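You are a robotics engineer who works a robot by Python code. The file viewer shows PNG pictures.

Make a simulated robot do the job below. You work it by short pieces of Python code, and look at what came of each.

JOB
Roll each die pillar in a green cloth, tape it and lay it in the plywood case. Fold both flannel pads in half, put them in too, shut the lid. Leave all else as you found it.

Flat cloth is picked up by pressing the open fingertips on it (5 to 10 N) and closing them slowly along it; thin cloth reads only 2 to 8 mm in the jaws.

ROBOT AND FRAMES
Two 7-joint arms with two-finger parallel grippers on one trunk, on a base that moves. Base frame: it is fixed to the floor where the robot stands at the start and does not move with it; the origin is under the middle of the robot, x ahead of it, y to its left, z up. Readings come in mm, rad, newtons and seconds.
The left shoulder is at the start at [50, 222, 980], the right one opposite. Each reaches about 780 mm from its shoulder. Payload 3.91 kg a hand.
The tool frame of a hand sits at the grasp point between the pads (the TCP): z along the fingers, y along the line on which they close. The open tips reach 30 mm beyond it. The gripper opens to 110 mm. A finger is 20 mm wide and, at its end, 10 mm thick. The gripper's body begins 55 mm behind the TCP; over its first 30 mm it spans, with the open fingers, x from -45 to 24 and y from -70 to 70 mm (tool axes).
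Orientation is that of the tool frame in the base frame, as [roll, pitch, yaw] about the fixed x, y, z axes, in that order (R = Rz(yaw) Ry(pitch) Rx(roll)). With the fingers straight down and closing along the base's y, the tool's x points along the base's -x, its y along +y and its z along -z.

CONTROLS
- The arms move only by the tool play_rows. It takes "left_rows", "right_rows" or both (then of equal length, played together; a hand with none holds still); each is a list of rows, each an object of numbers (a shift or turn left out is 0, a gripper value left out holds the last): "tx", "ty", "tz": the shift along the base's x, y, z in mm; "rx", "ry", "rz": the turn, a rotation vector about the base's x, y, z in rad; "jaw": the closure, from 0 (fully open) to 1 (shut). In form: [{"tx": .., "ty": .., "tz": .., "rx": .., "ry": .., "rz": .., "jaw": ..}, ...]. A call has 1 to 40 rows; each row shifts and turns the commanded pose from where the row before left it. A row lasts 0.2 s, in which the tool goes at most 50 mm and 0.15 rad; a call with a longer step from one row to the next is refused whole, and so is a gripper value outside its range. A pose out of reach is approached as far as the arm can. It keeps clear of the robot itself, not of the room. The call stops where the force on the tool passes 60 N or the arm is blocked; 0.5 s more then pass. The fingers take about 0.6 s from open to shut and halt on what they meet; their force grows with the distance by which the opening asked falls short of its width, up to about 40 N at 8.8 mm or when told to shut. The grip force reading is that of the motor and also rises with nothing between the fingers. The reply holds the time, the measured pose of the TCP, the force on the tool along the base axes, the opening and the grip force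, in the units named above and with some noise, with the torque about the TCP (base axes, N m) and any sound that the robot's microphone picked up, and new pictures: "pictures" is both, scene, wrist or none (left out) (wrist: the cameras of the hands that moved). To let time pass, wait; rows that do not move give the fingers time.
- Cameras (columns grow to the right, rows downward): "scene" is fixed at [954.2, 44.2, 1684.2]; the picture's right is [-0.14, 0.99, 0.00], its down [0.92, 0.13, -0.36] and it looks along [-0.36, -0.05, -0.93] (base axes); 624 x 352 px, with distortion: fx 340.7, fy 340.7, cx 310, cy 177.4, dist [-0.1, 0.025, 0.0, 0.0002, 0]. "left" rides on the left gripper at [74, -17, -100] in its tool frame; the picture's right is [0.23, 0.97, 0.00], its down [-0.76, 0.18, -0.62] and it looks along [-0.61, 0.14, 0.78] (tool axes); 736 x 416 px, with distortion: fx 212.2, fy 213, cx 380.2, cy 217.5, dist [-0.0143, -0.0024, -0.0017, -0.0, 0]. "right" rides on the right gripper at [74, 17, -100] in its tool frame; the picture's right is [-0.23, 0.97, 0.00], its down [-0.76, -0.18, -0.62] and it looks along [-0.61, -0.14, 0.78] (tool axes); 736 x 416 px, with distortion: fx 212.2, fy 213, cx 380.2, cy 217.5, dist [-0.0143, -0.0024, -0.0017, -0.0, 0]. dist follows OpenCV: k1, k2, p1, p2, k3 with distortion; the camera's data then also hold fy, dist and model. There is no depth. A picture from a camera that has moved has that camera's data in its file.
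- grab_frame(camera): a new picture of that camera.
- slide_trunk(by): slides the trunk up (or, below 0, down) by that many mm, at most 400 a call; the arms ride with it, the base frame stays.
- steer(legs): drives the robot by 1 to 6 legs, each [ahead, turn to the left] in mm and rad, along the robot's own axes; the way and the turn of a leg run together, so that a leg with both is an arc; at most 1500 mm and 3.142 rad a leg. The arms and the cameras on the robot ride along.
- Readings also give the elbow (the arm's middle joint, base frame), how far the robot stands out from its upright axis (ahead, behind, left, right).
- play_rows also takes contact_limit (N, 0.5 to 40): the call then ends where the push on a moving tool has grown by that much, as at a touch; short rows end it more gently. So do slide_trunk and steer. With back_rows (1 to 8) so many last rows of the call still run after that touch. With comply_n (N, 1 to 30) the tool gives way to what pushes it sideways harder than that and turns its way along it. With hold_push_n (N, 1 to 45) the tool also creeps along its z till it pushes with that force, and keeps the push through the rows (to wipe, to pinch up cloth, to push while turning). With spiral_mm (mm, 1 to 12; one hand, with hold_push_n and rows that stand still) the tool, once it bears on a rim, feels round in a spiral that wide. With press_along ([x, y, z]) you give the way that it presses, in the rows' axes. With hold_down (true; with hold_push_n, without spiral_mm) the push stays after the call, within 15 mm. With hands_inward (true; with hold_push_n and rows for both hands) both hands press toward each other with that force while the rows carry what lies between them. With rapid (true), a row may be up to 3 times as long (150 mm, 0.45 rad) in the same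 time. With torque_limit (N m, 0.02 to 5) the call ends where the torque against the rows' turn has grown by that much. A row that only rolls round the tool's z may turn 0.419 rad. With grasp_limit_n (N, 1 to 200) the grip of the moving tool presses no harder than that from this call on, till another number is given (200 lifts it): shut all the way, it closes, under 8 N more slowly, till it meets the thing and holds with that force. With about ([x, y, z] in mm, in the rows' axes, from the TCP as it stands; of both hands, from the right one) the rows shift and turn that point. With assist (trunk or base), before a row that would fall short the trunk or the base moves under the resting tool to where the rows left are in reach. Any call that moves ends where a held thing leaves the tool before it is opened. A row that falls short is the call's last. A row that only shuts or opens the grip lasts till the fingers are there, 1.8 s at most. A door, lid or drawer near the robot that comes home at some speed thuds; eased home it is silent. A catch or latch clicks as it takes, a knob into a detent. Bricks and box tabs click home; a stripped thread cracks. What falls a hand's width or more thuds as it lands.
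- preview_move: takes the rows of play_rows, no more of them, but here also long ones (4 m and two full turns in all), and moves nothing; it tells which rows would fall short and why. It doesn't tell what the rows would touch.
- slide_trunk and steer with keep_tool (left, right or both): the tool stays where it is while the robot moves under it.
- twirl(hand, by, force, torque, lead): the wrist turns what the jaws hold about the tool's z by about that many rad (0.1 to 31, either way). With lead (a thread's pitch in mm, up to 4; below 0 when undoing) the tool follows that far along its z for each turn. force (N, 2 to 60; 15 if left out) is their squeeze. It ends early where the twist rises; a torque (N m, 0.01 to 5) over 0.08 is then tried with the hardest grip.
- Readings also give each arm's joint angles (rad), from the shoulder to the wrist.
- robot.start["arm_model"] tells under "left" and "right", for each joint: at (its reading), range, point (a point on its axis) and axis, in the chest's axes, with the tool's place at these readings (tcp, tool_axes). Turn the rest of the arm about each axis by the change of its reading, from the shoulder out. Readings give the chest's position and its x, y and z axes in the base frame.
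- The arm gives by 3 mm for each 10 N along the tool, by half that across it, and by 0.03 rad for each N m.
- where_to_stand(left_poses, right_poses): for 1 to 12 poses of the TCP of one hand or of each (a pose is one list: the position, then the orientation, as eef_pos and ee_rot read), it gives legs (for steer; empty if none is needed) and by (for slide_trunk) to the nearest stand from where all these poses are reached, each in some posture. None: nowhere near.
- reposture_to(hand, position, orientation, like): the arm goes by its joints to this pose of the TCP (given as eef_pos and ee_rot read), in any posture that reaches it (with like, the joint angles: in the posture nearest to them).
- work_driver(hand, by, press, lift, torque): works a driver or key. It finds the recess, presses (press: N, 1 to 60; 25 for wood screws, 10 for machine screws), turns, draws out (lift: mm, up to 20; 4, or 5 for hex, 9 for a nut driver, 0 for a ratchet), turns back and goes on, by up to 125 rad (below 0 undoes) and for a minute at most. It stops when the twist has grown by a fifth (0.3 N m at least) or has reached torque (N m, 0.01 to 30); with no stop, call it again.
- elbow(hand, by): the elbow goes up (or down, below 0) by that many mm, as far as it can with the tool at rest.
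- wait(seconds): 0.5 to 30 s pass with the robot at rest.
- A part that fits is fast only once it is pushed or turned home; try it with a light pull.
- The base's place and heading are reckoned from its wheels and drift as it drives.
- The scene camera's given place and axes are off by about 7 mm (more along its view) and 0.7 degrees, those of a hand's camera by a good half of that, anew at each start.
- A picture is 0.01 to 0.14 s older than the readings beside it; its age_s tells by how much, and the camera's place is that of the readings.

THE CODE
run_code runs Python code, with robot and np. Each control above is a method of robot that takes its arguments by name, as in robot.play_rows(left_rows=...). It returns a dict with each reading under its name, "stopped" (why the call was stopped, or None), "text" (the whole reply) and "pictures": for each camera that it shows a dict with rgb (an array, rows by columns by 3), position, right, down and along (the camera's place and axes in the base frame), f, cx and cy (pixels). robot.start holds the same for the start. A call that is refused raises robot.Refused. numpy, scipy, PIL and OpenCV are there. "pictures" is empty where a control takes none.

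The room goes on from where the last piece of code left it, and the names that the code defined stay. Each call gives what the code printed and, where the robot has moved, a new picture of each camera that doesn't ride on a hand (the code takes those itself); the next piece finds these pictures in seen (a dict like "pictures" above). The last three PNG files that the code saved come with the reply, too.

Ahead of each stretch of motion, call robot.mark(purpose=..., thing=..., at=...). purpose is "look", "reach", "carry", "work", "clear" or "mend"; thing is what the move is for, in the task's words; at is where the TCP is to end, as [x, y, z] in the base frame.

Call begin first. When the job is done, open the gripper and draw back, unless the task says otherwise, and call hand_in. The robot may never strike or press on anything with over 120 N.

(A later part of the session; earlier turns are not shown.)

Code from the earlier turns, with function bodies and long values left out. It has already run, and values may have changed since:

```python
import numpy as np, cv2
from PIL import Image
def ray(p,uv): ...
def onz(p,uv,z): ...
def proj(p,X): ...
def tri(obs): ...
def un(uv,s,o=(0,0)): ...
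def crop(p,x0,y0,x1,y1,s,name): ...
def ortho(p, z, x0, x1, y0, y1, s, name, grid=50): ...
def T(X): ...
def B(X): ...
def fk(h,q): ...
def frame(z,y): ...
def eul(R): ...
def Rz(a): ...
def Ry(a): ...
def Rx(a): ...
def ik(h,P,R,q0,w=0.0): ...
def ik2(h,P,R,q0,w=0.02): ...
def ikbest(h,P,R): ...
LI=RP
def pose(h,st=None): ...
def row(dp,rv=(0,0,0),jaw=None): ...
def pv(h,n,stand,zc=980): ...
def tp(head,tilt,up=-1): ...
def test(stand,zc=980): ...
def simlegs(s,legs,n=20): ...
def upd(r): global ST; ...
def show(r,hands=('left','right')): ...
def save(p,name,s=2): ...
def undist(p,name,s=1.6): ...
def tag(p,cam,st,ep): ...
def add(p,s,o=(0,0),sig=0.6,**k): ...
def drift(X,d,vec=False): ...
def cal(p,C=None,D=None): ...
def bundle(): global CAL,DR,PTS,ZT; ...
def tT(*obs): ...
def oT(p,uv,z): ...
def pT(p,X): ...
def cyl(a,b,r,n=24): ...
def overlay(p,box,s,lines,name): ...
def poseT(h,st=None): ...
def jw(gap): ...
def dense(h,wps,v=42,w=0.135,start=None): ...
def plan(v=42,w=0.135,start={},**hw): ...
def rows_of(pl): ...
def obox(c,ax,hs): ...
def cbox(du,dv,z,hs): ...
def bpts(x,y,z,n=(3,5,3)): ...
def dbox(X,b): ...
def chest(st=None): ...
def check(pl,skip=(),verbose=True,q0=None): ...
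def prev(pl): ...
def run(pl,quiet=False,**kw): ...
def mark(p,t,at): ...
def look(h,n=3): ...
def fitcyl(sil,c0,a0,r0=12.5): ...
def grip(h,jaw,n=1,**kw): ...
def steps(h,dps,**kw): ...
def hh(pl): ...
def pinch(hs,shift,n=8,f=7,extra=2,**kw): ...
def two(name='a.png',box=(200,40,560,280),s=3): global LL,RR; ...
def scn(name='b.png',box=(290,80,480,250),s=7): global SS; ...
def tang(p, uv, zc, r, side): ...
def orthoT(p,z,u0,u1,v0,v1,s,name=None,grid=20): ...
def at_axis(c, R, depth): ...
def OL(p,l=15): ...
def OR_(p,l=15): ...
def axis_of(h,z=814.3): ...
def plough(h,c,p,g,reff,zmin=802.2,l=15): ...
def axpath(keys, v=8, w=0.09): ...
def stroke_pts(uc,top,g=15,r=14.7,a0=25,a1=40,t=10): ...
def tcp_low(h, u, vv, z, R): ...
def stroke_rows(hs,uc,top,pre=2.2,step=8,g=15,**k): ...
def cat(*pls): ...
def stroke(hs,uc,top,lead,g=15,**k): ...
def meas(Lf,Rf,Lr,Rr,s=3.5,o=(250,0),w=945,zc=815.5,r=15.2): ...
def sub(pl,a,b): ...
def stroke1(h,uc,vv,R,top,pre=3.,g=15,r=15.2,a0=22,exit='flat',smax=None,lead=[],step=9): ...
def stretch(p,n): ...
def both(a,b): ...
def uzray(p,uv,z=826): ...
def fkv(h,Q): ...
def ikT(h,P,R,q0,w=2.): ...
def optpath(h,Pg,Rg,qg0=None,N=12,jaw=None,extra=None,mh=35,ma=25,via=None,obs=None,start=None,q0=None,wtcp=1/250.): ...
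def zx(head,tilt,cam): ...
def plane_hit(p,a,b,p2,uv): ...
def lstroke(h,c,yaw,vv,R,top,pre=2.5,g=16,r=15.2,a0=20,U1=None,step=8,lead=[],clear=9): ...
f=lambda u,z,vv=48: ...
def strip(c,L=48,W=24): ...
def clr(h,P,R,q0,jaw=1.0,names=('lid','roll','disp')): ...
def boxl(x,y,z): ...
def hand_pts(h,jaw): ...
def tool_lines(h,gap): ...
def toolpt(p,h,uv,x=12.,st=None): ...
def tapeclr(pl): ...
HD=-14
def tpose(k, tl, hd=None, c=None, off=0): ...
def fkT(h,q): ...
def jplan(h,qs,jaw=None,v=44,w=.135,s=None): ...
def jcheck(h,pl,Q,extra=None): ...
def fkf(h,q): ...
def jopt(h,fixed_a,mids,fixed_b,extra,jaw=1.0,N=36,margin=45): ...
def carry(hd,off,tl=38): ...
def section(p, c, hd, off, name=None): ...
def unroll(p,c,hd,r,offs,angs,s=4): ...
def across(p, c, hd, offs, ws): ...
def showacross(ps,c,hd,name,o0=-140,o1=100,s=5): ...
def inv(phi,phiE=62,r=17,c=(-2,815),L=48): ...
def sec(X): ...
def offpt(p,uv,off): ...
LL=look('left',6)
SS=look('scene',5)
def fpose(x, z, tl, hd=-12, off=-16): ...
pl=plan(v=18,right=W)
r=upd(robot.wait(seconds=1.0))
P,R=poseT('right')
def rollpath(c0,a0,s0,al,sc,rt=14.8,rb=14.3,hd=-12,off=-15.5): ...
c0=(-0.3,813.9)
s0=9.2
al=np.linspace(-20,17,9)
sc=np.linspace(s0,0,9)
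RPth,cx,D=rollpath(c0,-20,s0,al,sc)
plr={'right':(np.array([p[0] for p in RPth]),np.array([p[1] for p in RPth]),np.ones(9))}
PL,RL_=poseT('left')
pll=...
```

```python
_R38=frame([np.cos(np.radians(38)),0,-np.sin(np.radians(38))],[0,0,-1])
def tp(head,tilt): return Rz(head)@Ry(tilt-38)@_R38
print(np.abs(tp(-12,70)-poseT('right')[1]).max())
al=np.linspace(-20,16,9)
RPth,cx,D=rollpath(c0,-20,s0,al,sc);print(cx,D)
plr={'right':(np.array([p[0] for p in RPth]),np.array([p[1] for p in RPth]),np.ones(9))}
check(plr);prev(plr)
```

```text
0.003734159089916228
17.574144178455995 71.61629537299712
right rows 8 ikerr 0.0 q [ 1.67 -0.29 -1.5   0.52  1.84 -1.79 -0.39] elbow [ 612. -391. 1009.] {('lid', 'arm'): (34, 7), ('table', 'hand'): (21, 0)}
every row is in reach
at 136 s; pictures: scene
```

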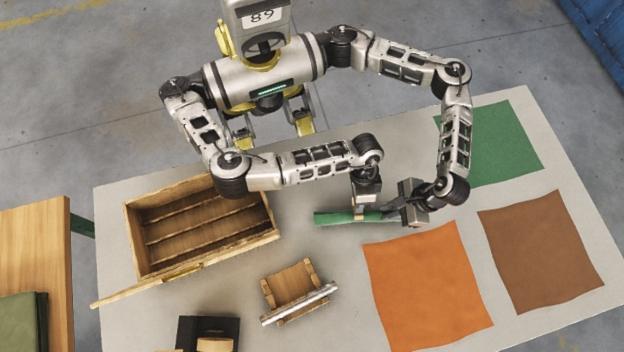

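```python
mark('reach','second green cloth',[605,196,885])
r=run(pll)
RR=look('right');im0=RR['rgb'][40:240,290:490]
mark('work','tape',RPth[-1][0])
r=run(plr,hold_push_n=7,hold_down=True)
P,R=poseT('right');print(sec(P+30*R[:,2]))
RR=look('right');Image.fromarray(np.hstack([im0,RR['rgb'][40:240,290:490]])).resize((1600,800),Image.LANCZOS).save('a.png')
scn('b.png',(290,130,480,270),7)
```

```text
stopped: None t 138.4
left T [605.6 195.9 881.6] z [-0.  0. -1.] y [-1. -0.  0.] F [ 0.3 -1.   0.7] gap 89.6 gf 0.0 q [2.026, 1.405, -1.792, 1.648, -1.48, 1.794, -1.442] el [ 326.  212. 1006.]
  err [ 0.6 -0.1 -3.4] 0.17
stopped: None t 140.3
right T [ 750.2 -163.1  856.4] z [-0.27  0.07 -0.96] y [-0.94  0.2   0.27] F [1.3 1.8 8.8] gap 0.0 gf 29.0 q [1.663, -0.272, -1.484, 0.543, 1.826, -1.78, -0.377] el [ 615. -394. 1008.]
  err [ 0.9 -0.1 -0.6] 0.58
[ 22.6 -15.2 827.5]
at 140 s; pictures: scene, a.png, b.png
```

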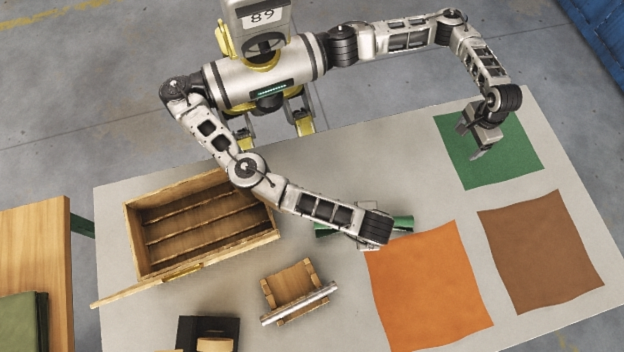

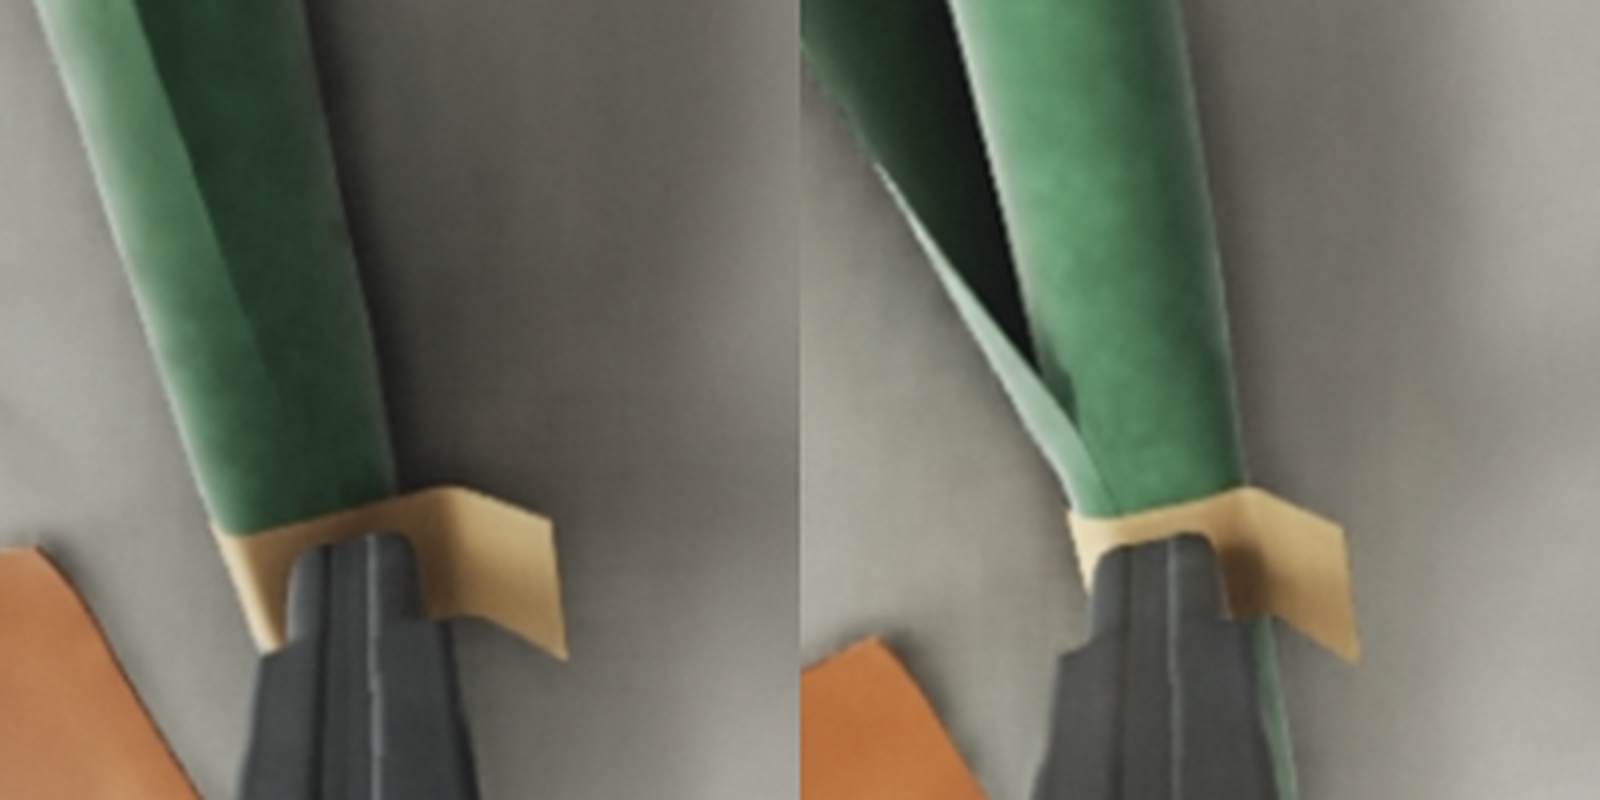

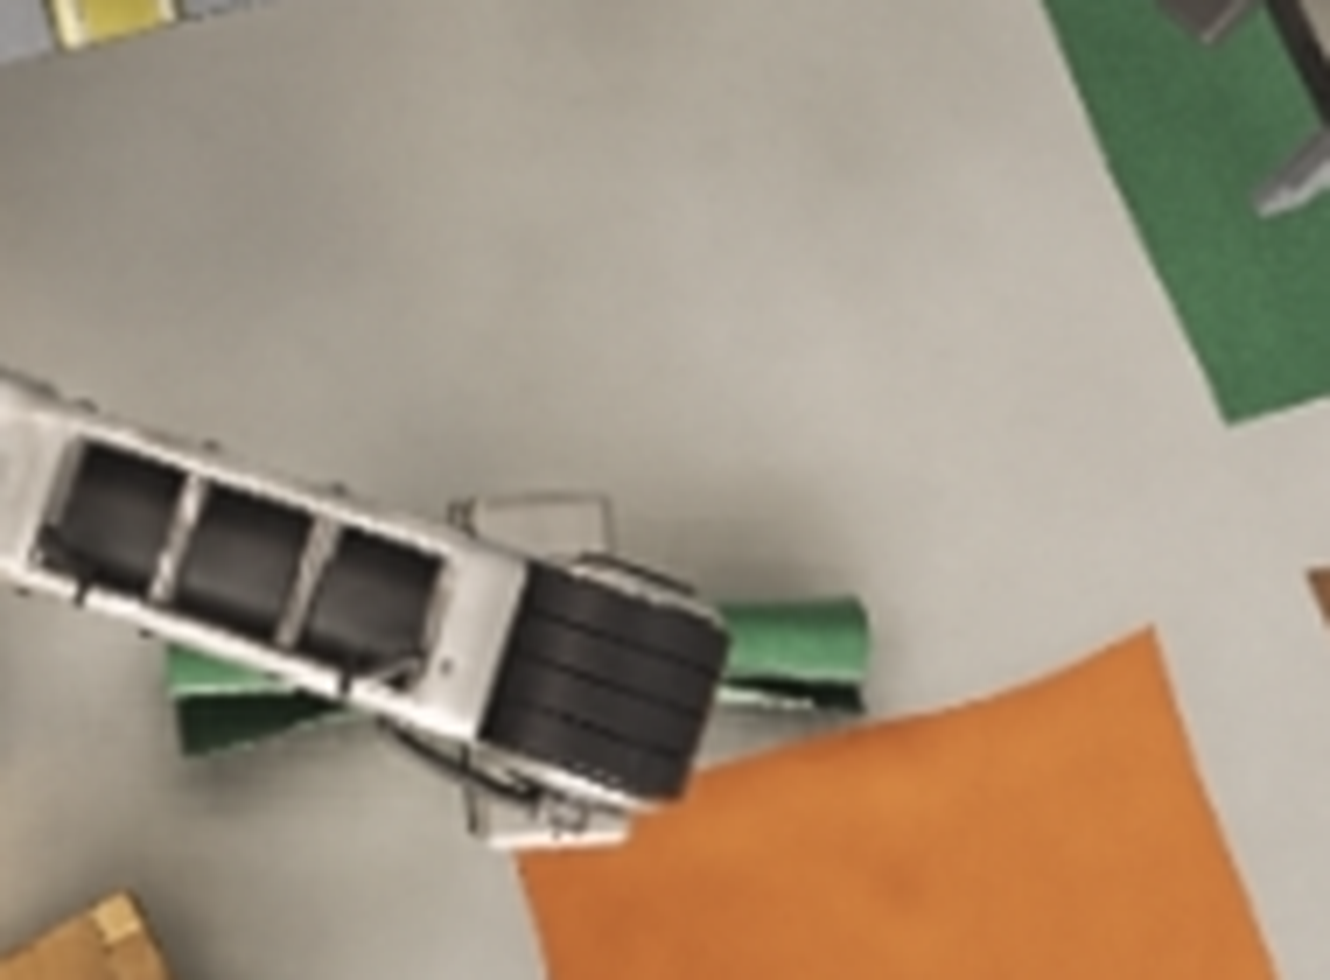

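```python
P,R=poseT('right');tipc=sec(P+30*R[:,2]);rt=14.6
cc=np.array([tipc[0]-rt*np.sin(np.radians(16)),tipc[2]-rt*np.cos(np.radians(16))]);print(cc)
gs=[0,13,19,24,28,31,34,35,35,35];ds=[0,0.3,1.6,3.2,5.5,8,11.5,15,18,20];als=[16,16,16,15,14,12,10,8,6,5]
Ps=[];Rs=[]
for dd,a in zip(ds,als):
    ar=np.radians(a);p,Rr=fpose(cc[0]+(rt-dd)*np.sin(ar),cc[1]+(rt-dd)*np.cos(ar),90+a,-12,-15.3);Ps.append(p);Rs.append(Rr)
plw={'right':(np.array(Ps),np.array(Rs),np.array([jw(g) for g in gs]))}
check(plw)
mark('work','tape',Ps[-1])
r=run(plw)
RR=look('right');im0=RR['rgb'][40:240,290:490]
r=grip('right',1.0,3)
P,R=poseT('right');print(sec(P+30*R[:,2]))
RR=look('right');Image.fromarray(np.hstack([im0,RR['rgb'][40:240,290:490]])).resize((1600,800),Image.LANCZOS).save('a.png')
```

```text
[ 18.58 813.47]
right rows 9 ikerr 0.0 q [ 1.66 -0.17 -1.55  0.88  1.73 -1.65 -0.18] elbow [ 626. -421. 1008.] {('lid', 'arm'): (31, 6), ('table', 'hand'): (5, 9)}
stopped: None t 142.9
right T [ 738.8 -160.3  834.9] z [-0.09  0.02 -1.  ] y [-0.97  0.21  0.09] F [-1.   0.5  2.8] gap 35.3 gf 1.2 q [1.653, -0.169, -1.539, 0.887, 1.714, -1.648, -0.176] el [ 628. -423. 1004.]
  err [-1.6  0.4 -3.1] 0.37
stopped: None t 143.9
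right T [ 737.7 -159.8  835.1] z [-0.1   0.03 -0.99] y [-0.97  0.21  0.1 ] F [-3.9  0.4  2.9] gap 27.6 gf 40.1 q [1.651, -0.171, -1.538, 0.881, 1.719, -1.651, -0.182] el [ 627. -421. 1004.]
[ 14.8 -14.9 805.3]
at 144 s; pictures: scene, a.png
```

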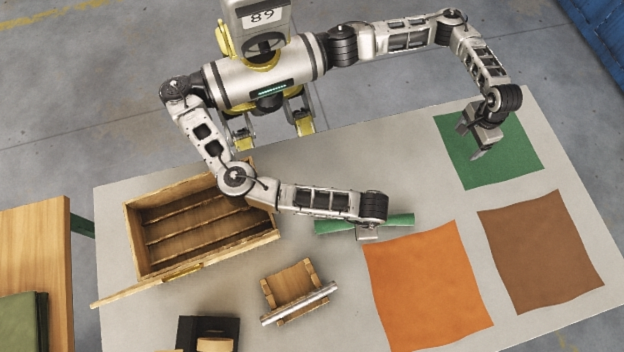

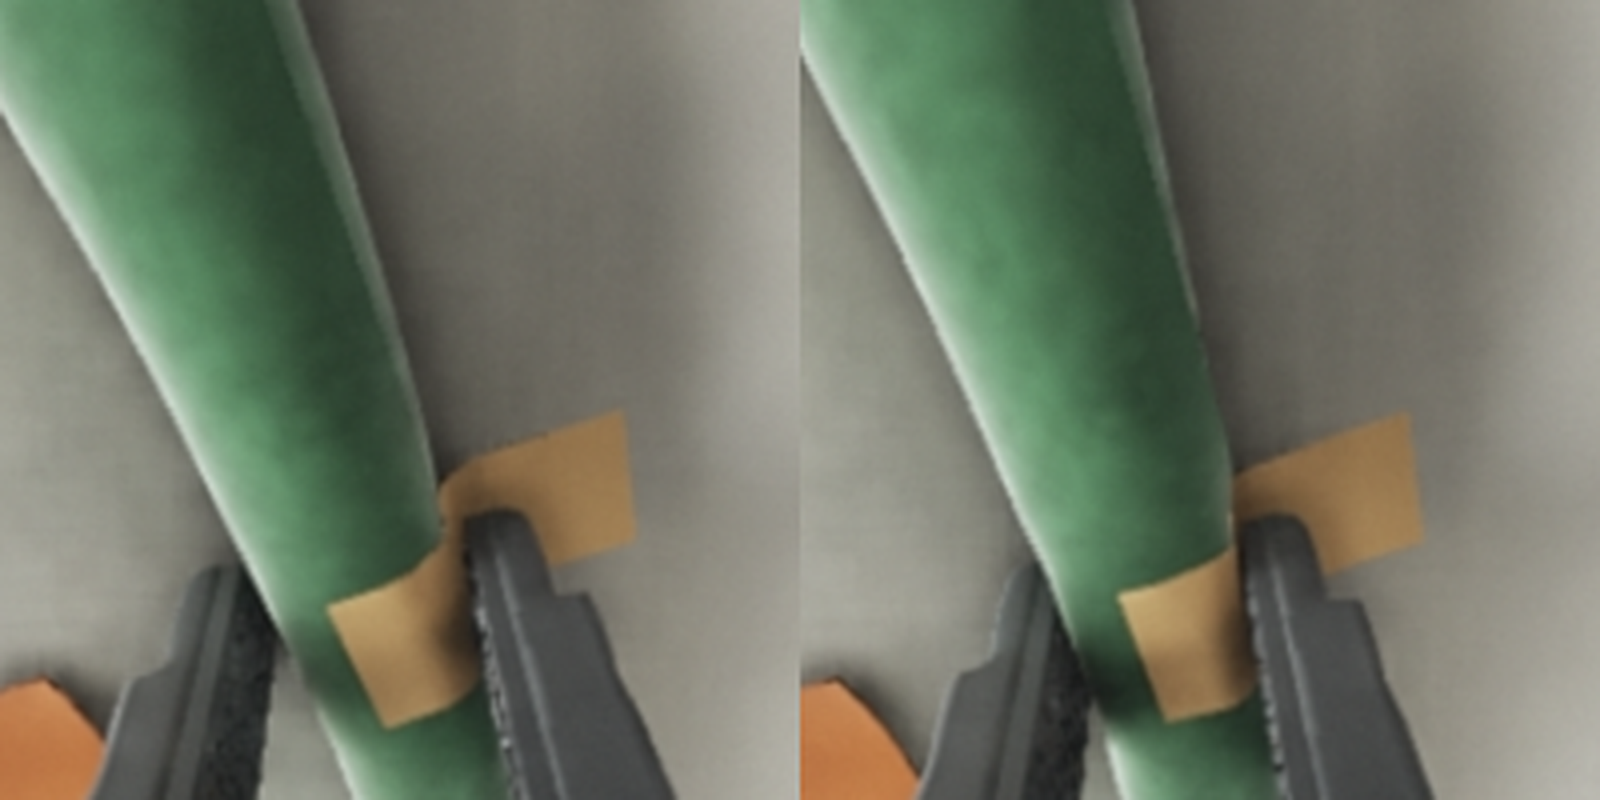

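```python
P,R=poseT('right')
pl=plan(v=22,right=[(P+[0,0,20],None,None,8),(P+[-6,0,46],tp(-11,93),None,12),([690,-180,888],tp(-4,88))])
check(pl);prev(pl)
mark('mend','rolled pillar',pl['right'][0][-1])
r=run(pl)
two('a.png',(280,40,520,240),3.4);scn('b.png',(290,130,480,270),7)
Image.fromarray(LL['rgb']).resize((1472,832),Image.LANCZOS).save('c.png')
```

```text
right rows 8 ikerr 0.0 q [ 1.77 -0.04 -1.5   1.29  1.71 -1.69 -0.04] elbow [ 633. -461. 1041.] {('lid', 'arm'): (31, 0), ('table', 'hand'): (4, 0)}
every row is in reach
stopped: None t 146.5
right T [ 691.7 -181.   886.4] z [ 0.04 -0.01 -1.  ] y [-1.    0.07 -0.05] F [ 0.6  0.9 -7.3] gap 27.3 gf 40.1 q [1.787, -0.031, -1.522, 1.302, 1.723, -1.67, -0.037] el [ 633. -463. 1045.]
  err [ 1.7 -1.  -1.6] 0.69
at 147 s; pictures: scene, a.png, b.png, c.png
```

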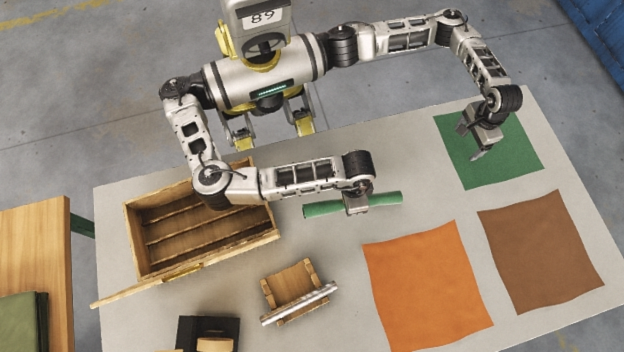

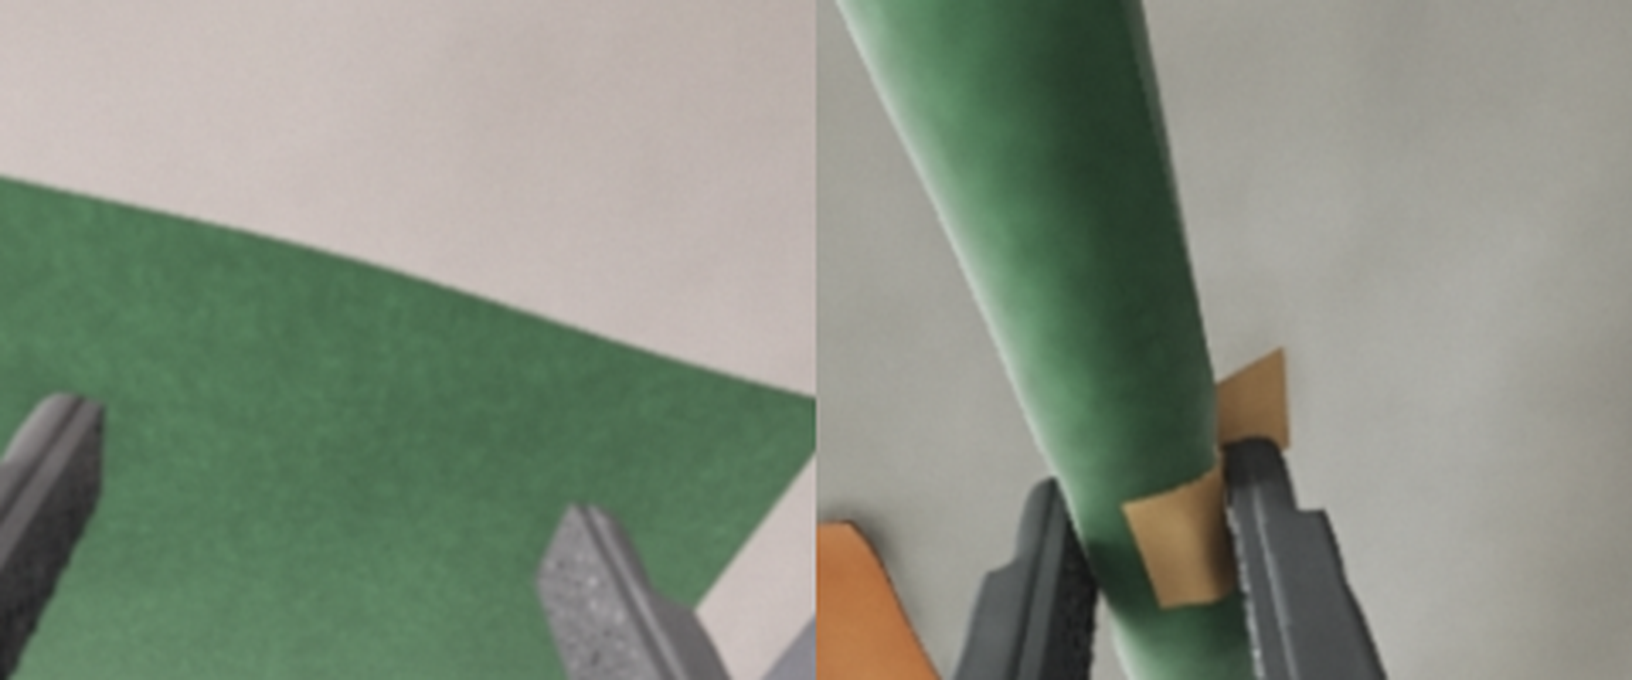

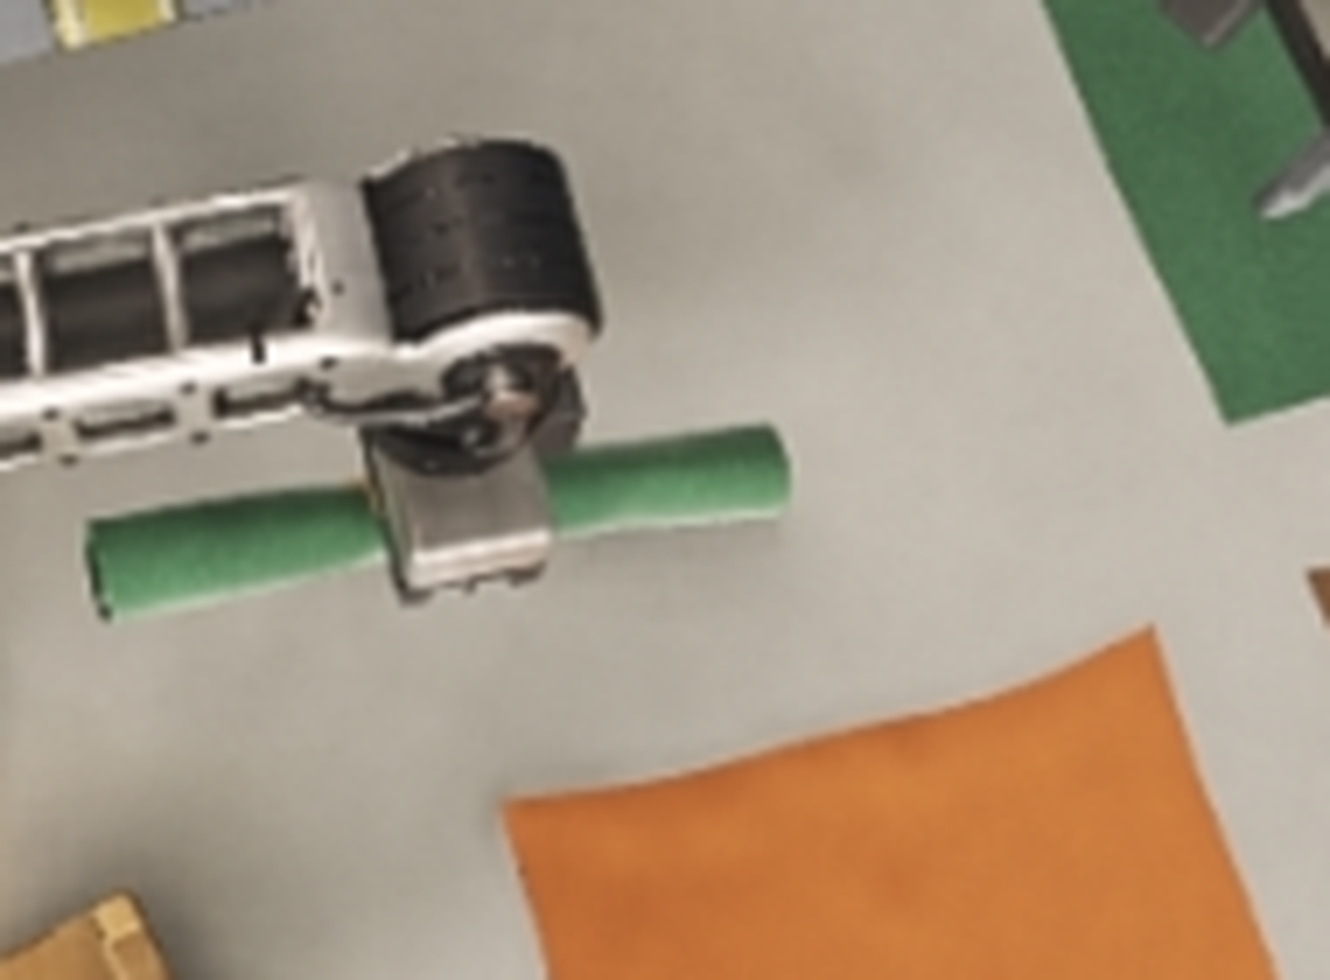

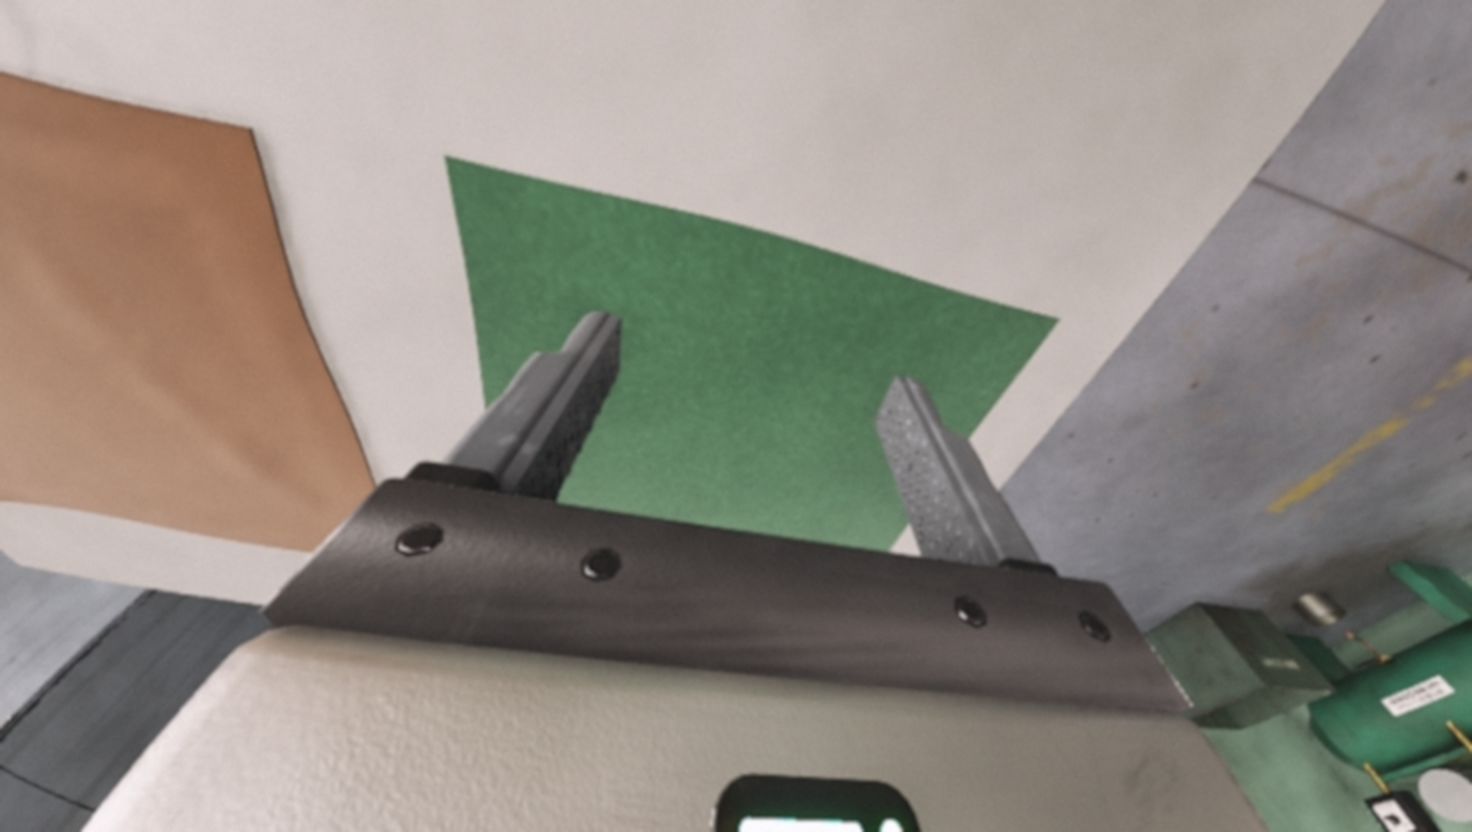

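```python
o=(280,40)
for uv,x in (((466,348),12),((400,382),12),((474,445),-12),((306,506),12),((346,607),-12),((405,465),12)):
    print(uv,toolpt(RR,'right',un(uv,3.4,o),x))
crop(RR,350,120,450,230,10,'a.png')
```

```text
(466, 348) [12.  30.6 65.7]
(400, 382) [12.  14.9 54.4]
(474, 445) [-12.   29.9  65.8]
(306, 506) [12.  -4.2  9.5]
(346, 607) [-12.   -2.5  11.1]
(405, 465) [12.  13.3 16.9]
at 147 s; pictures: a.png
```

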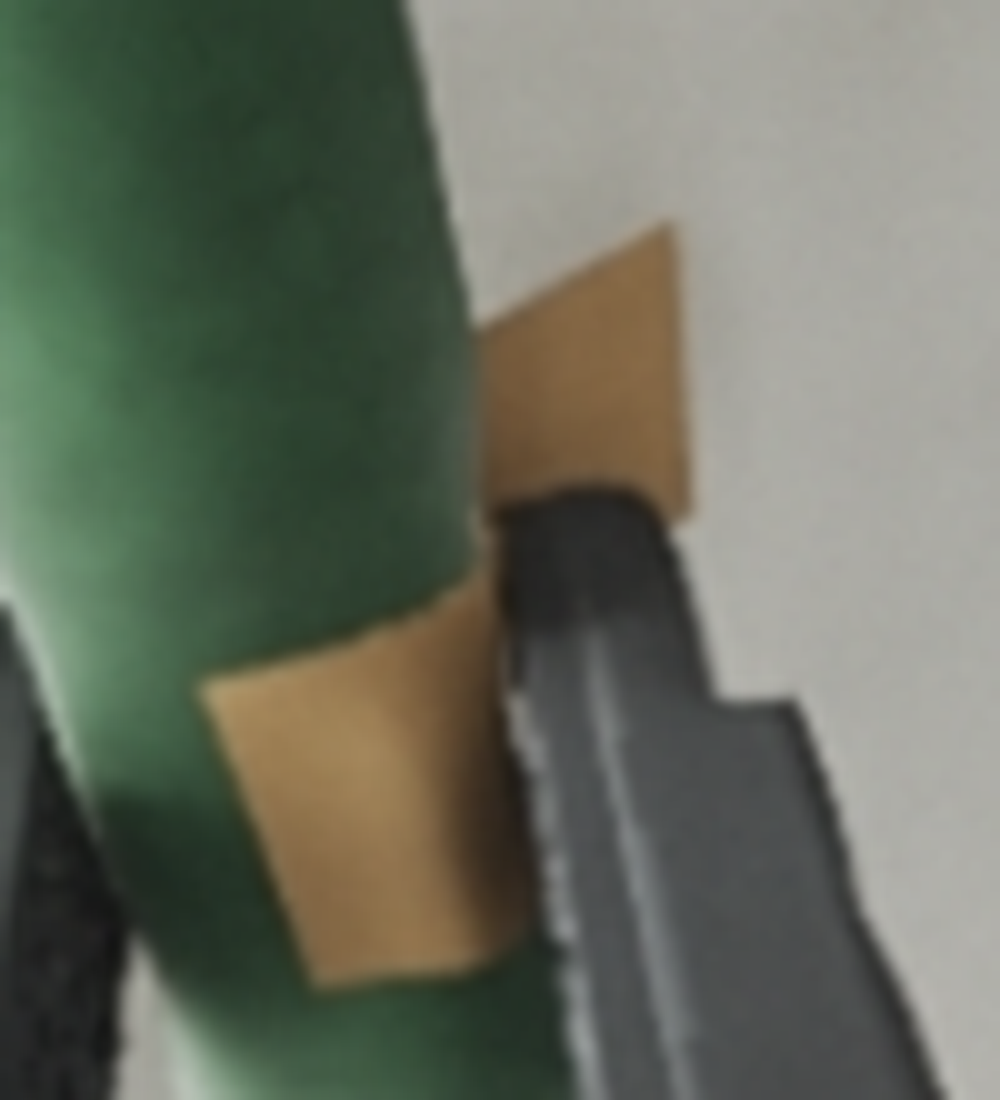

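```python
def cpose(u,v,z,tl,hd=0,dz=21.8):
    R=tp(hd,tl);return np.array([u,v,z])-dz*R[:,2],R
vv=-195
W=[(*cpose(716,vv,868,35),None,25),(*cpose(713,vv,851,35),None,10),(*cpose(697,vv,838,38),None,10),(*cpose(686,vv,829,50),None,10)]
pl=plan(v=25,right=W);q=check(pl);prev(pl)
P,R,J=pl['right'];print([round((hand_pts('right',jw(28))@R[i].T+P[i])[:,2].min()) for i in range(len(P))])
```

```text
right rows 14 ikerr 0.0 q [ 1.87 -0.03 -1.77  1.84  1.17 -1.58  0.44] elbow [ 629. -463. 1063.] {('table', 'hand'): (16, 14)}
every row is in reach
[855, 854, 851, 849, 847, 846, 845, 844, 843, 834, 825, 818, 813, 809, 807]
at 147 s; pictures: scene
```

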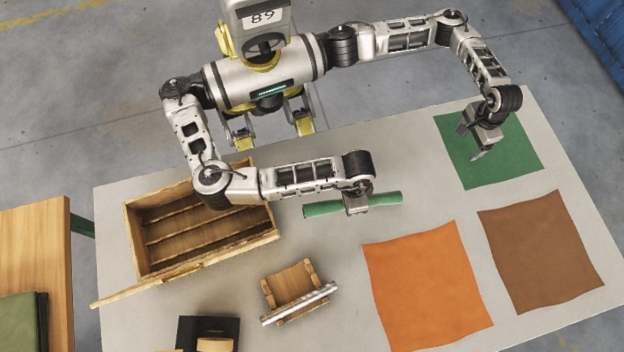

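```python
mark('work','tape',pl['right'][0][-1])
r=run(pl)
RR=look('right');crop(RR,290,70,470,250,6,'a.png');scn('b.png',(290,130,480,270),7)
```

```text
stopped: None t 149.8
right T [ 671.7 -195.1  846.3] z [ 0.64  0.01 -0.77] y [-0.77  0.   -0.64] F [ 0.5  0.9 -4.4] gap 27.3 gf 40.5 q [1.883, -0.03, -1.777, 1.847, 1.171, -1.566, 0.45] el [ 627. -464. 1067.]
  err [-0.3 -0.1  0.6] 0.51
at 150 s; pictures: scene, a.png, b.png
```

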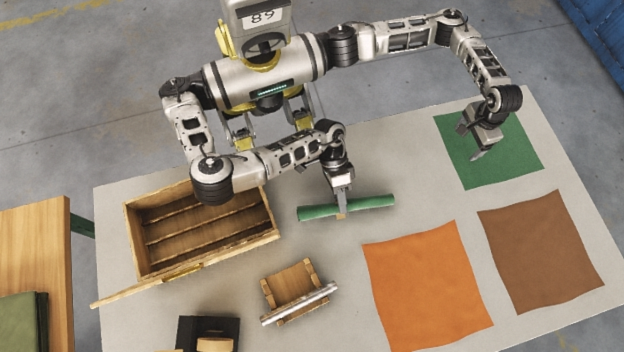

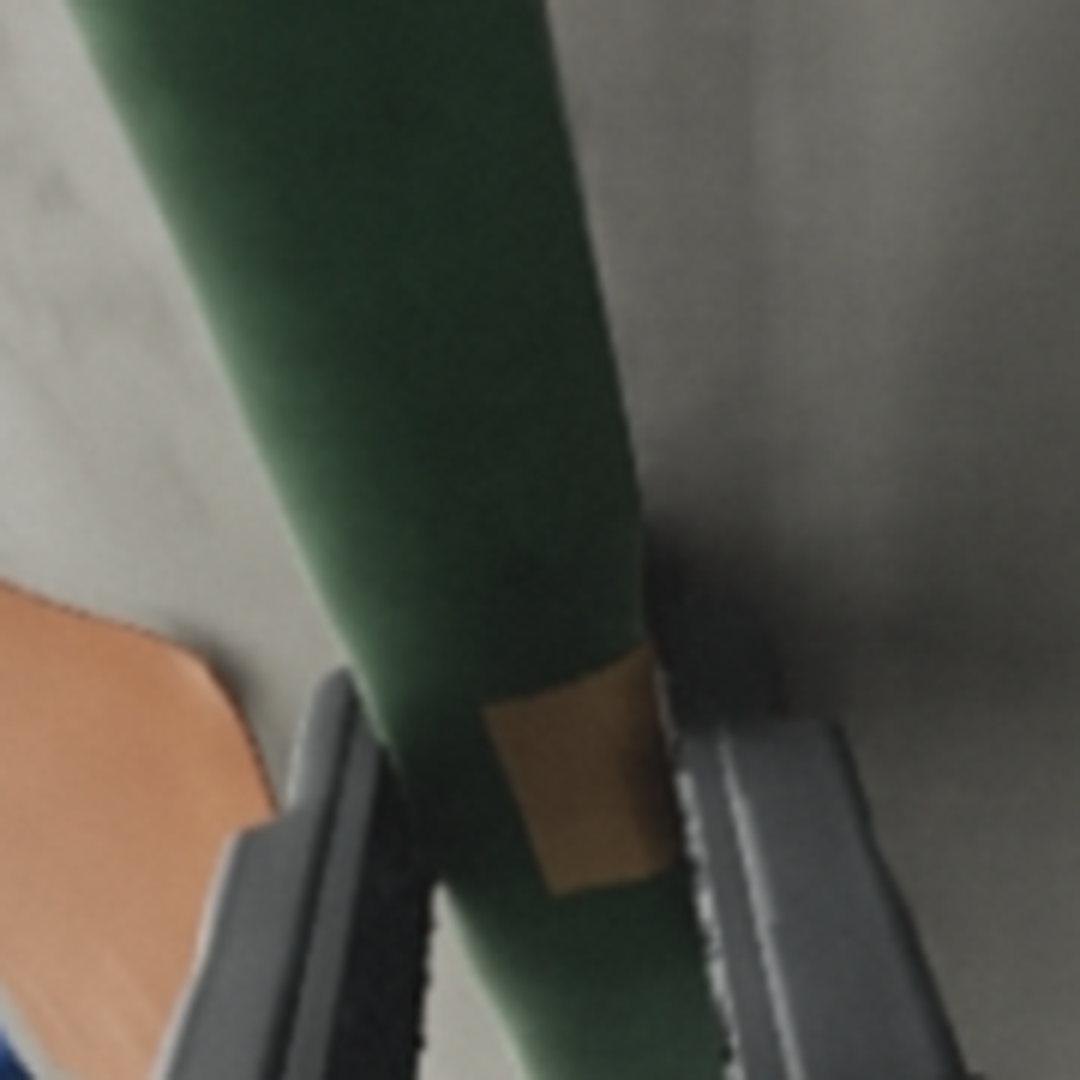

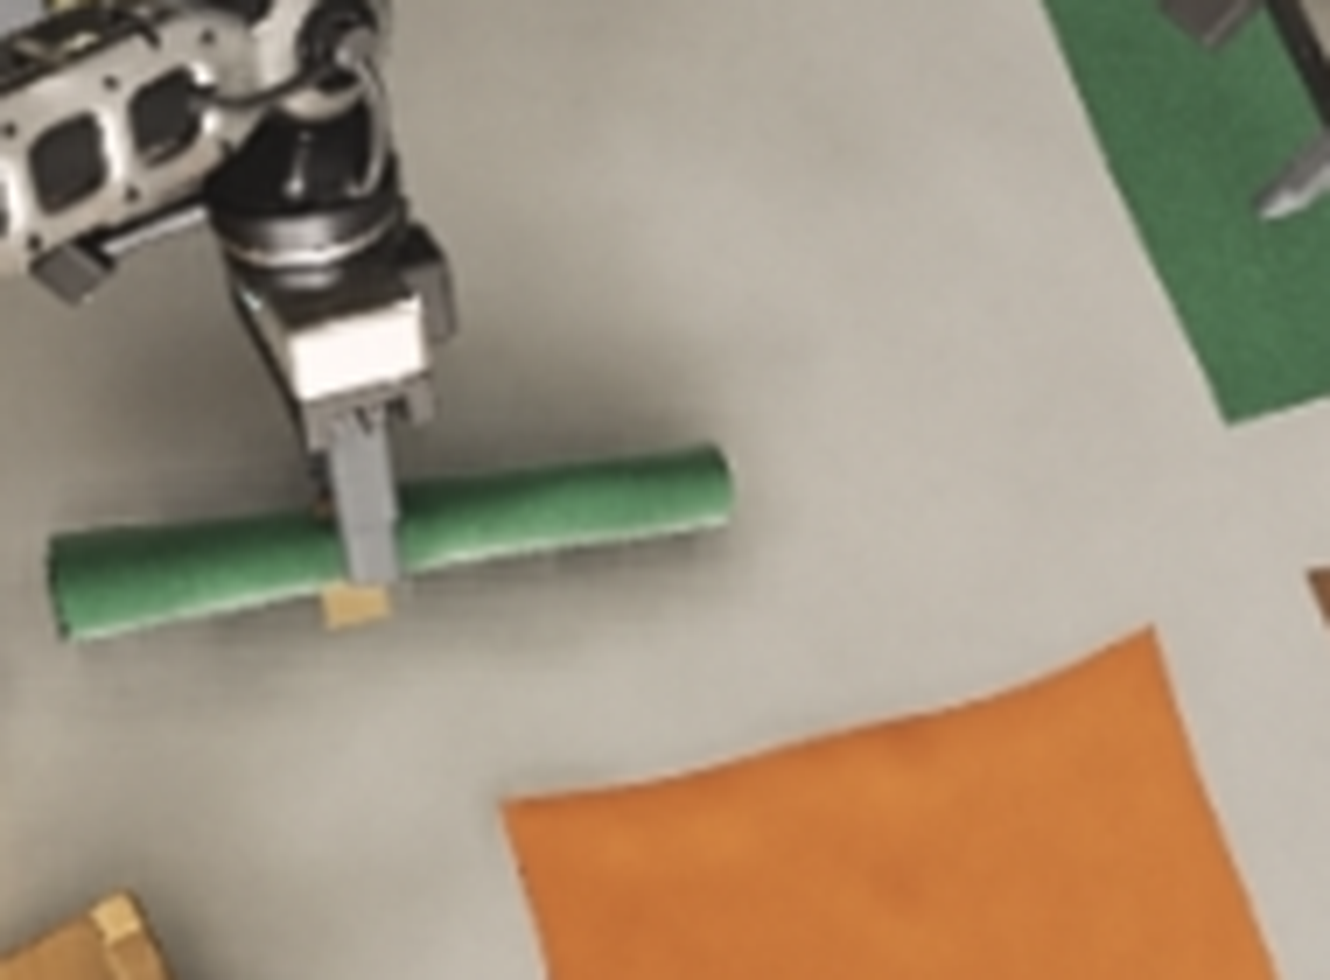

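```python
W=[(*cpose(681,vv,820,68),None,8),(*cpose(680,vv,814.5,78),None,4),(*cpose(681,vv,811,82),None,2),(*cpose(683.5,vv,810.5,92),None,2),(*cpose(686,vv,811,102),None,2)]
pl=plan(v=8,w=.1,right=W);q=check(pl)
P,R,J=pl['right'];print([round((hand_pts('right',jw(28))@R[i].T+P[i])[:,2].min()) for i in range(len(P))])
r=run(pl)
P,R=poseT('right');print(P+21.8*R[:,2])
RR=look('right');crop(RR,290,70,470,250,6,'a.png');scn('b.png',(290,130,480,270),7)
```

```text
right rows 15 ikerr 0.0 q [ 1.64 -0.01 -1.53  1.2   1.82 -1.68 -0.23] elbow [ 641. -469. 1000.] {('lid', 'arm'): (17, 15), ('front', 'arm'): (43, 15), ('table', 'hand'): (0, 14)}
[808, 807, 806, 804, 803, 802, 801, 800, 800, 801, 802, 802, 801, 799, 798, 798]
stopped: None t 153.1
right T [ 691.5 -194.3  837. ] z [-0.2   0.   -0.98] y [-0.98 -0.    0.2 ] F [-0.7 -2.   3.4] gap 27.3 gf 40.3 q [1.641, -0.009, -1.524, 1.196, 1.817, -1.686, -0.229] el [ 640. -468. 1002.]
  err [1.  0.7 4.7] 0.42
[ 687.16 -194.24  815.65]
at 153 s; pictures: scene, a.png, b.png
```

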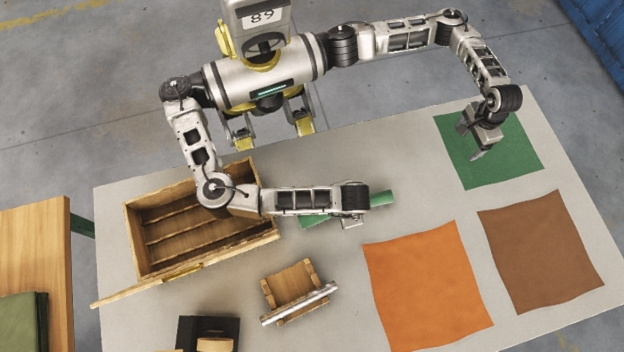

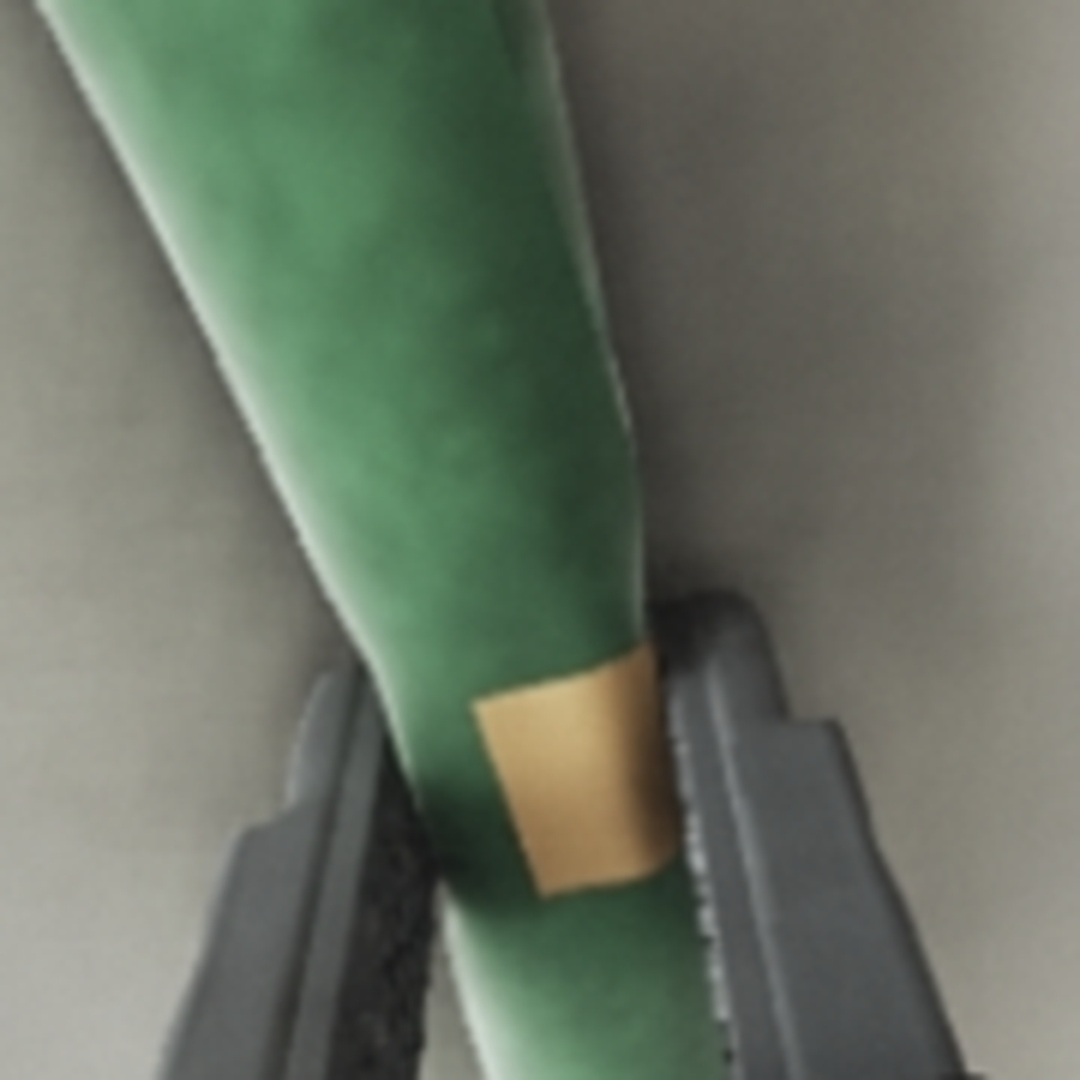

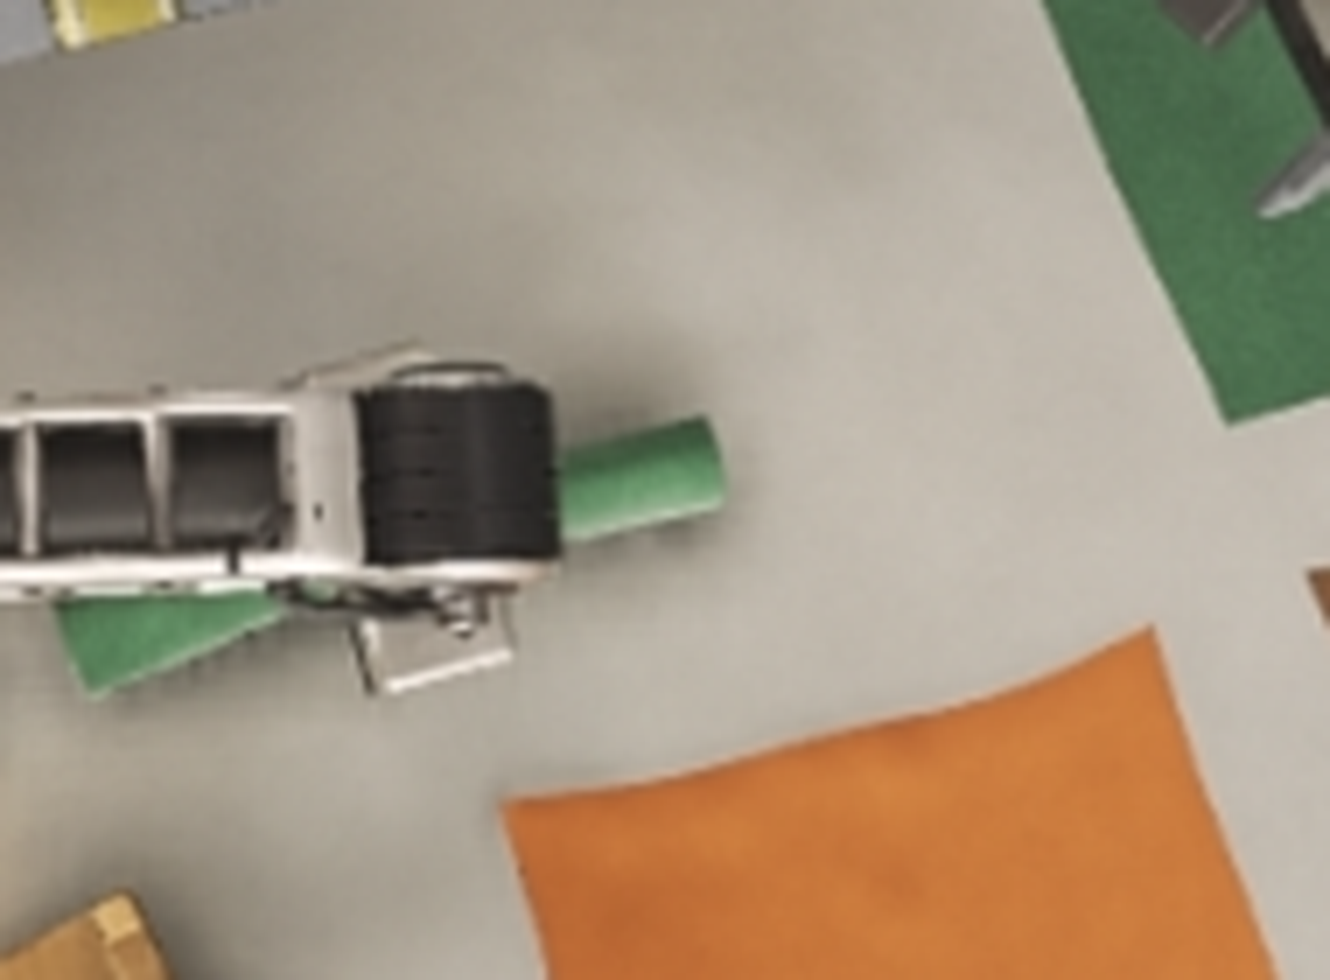

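```python
RC=np.array([687,-179,815.]);HD=0
RR=look('right',6)
Image.fromarray(RR['rgb']).resize((1472,832),Image.LANCZOS).save('a.png')
showacross([RR,SS],RC,HD,'b.png',-140,140,4)
```

```text
view angle 4.5 dist 121
view angle 14.0 dist 911
at 153 s; pictures: a.png, b.png
```

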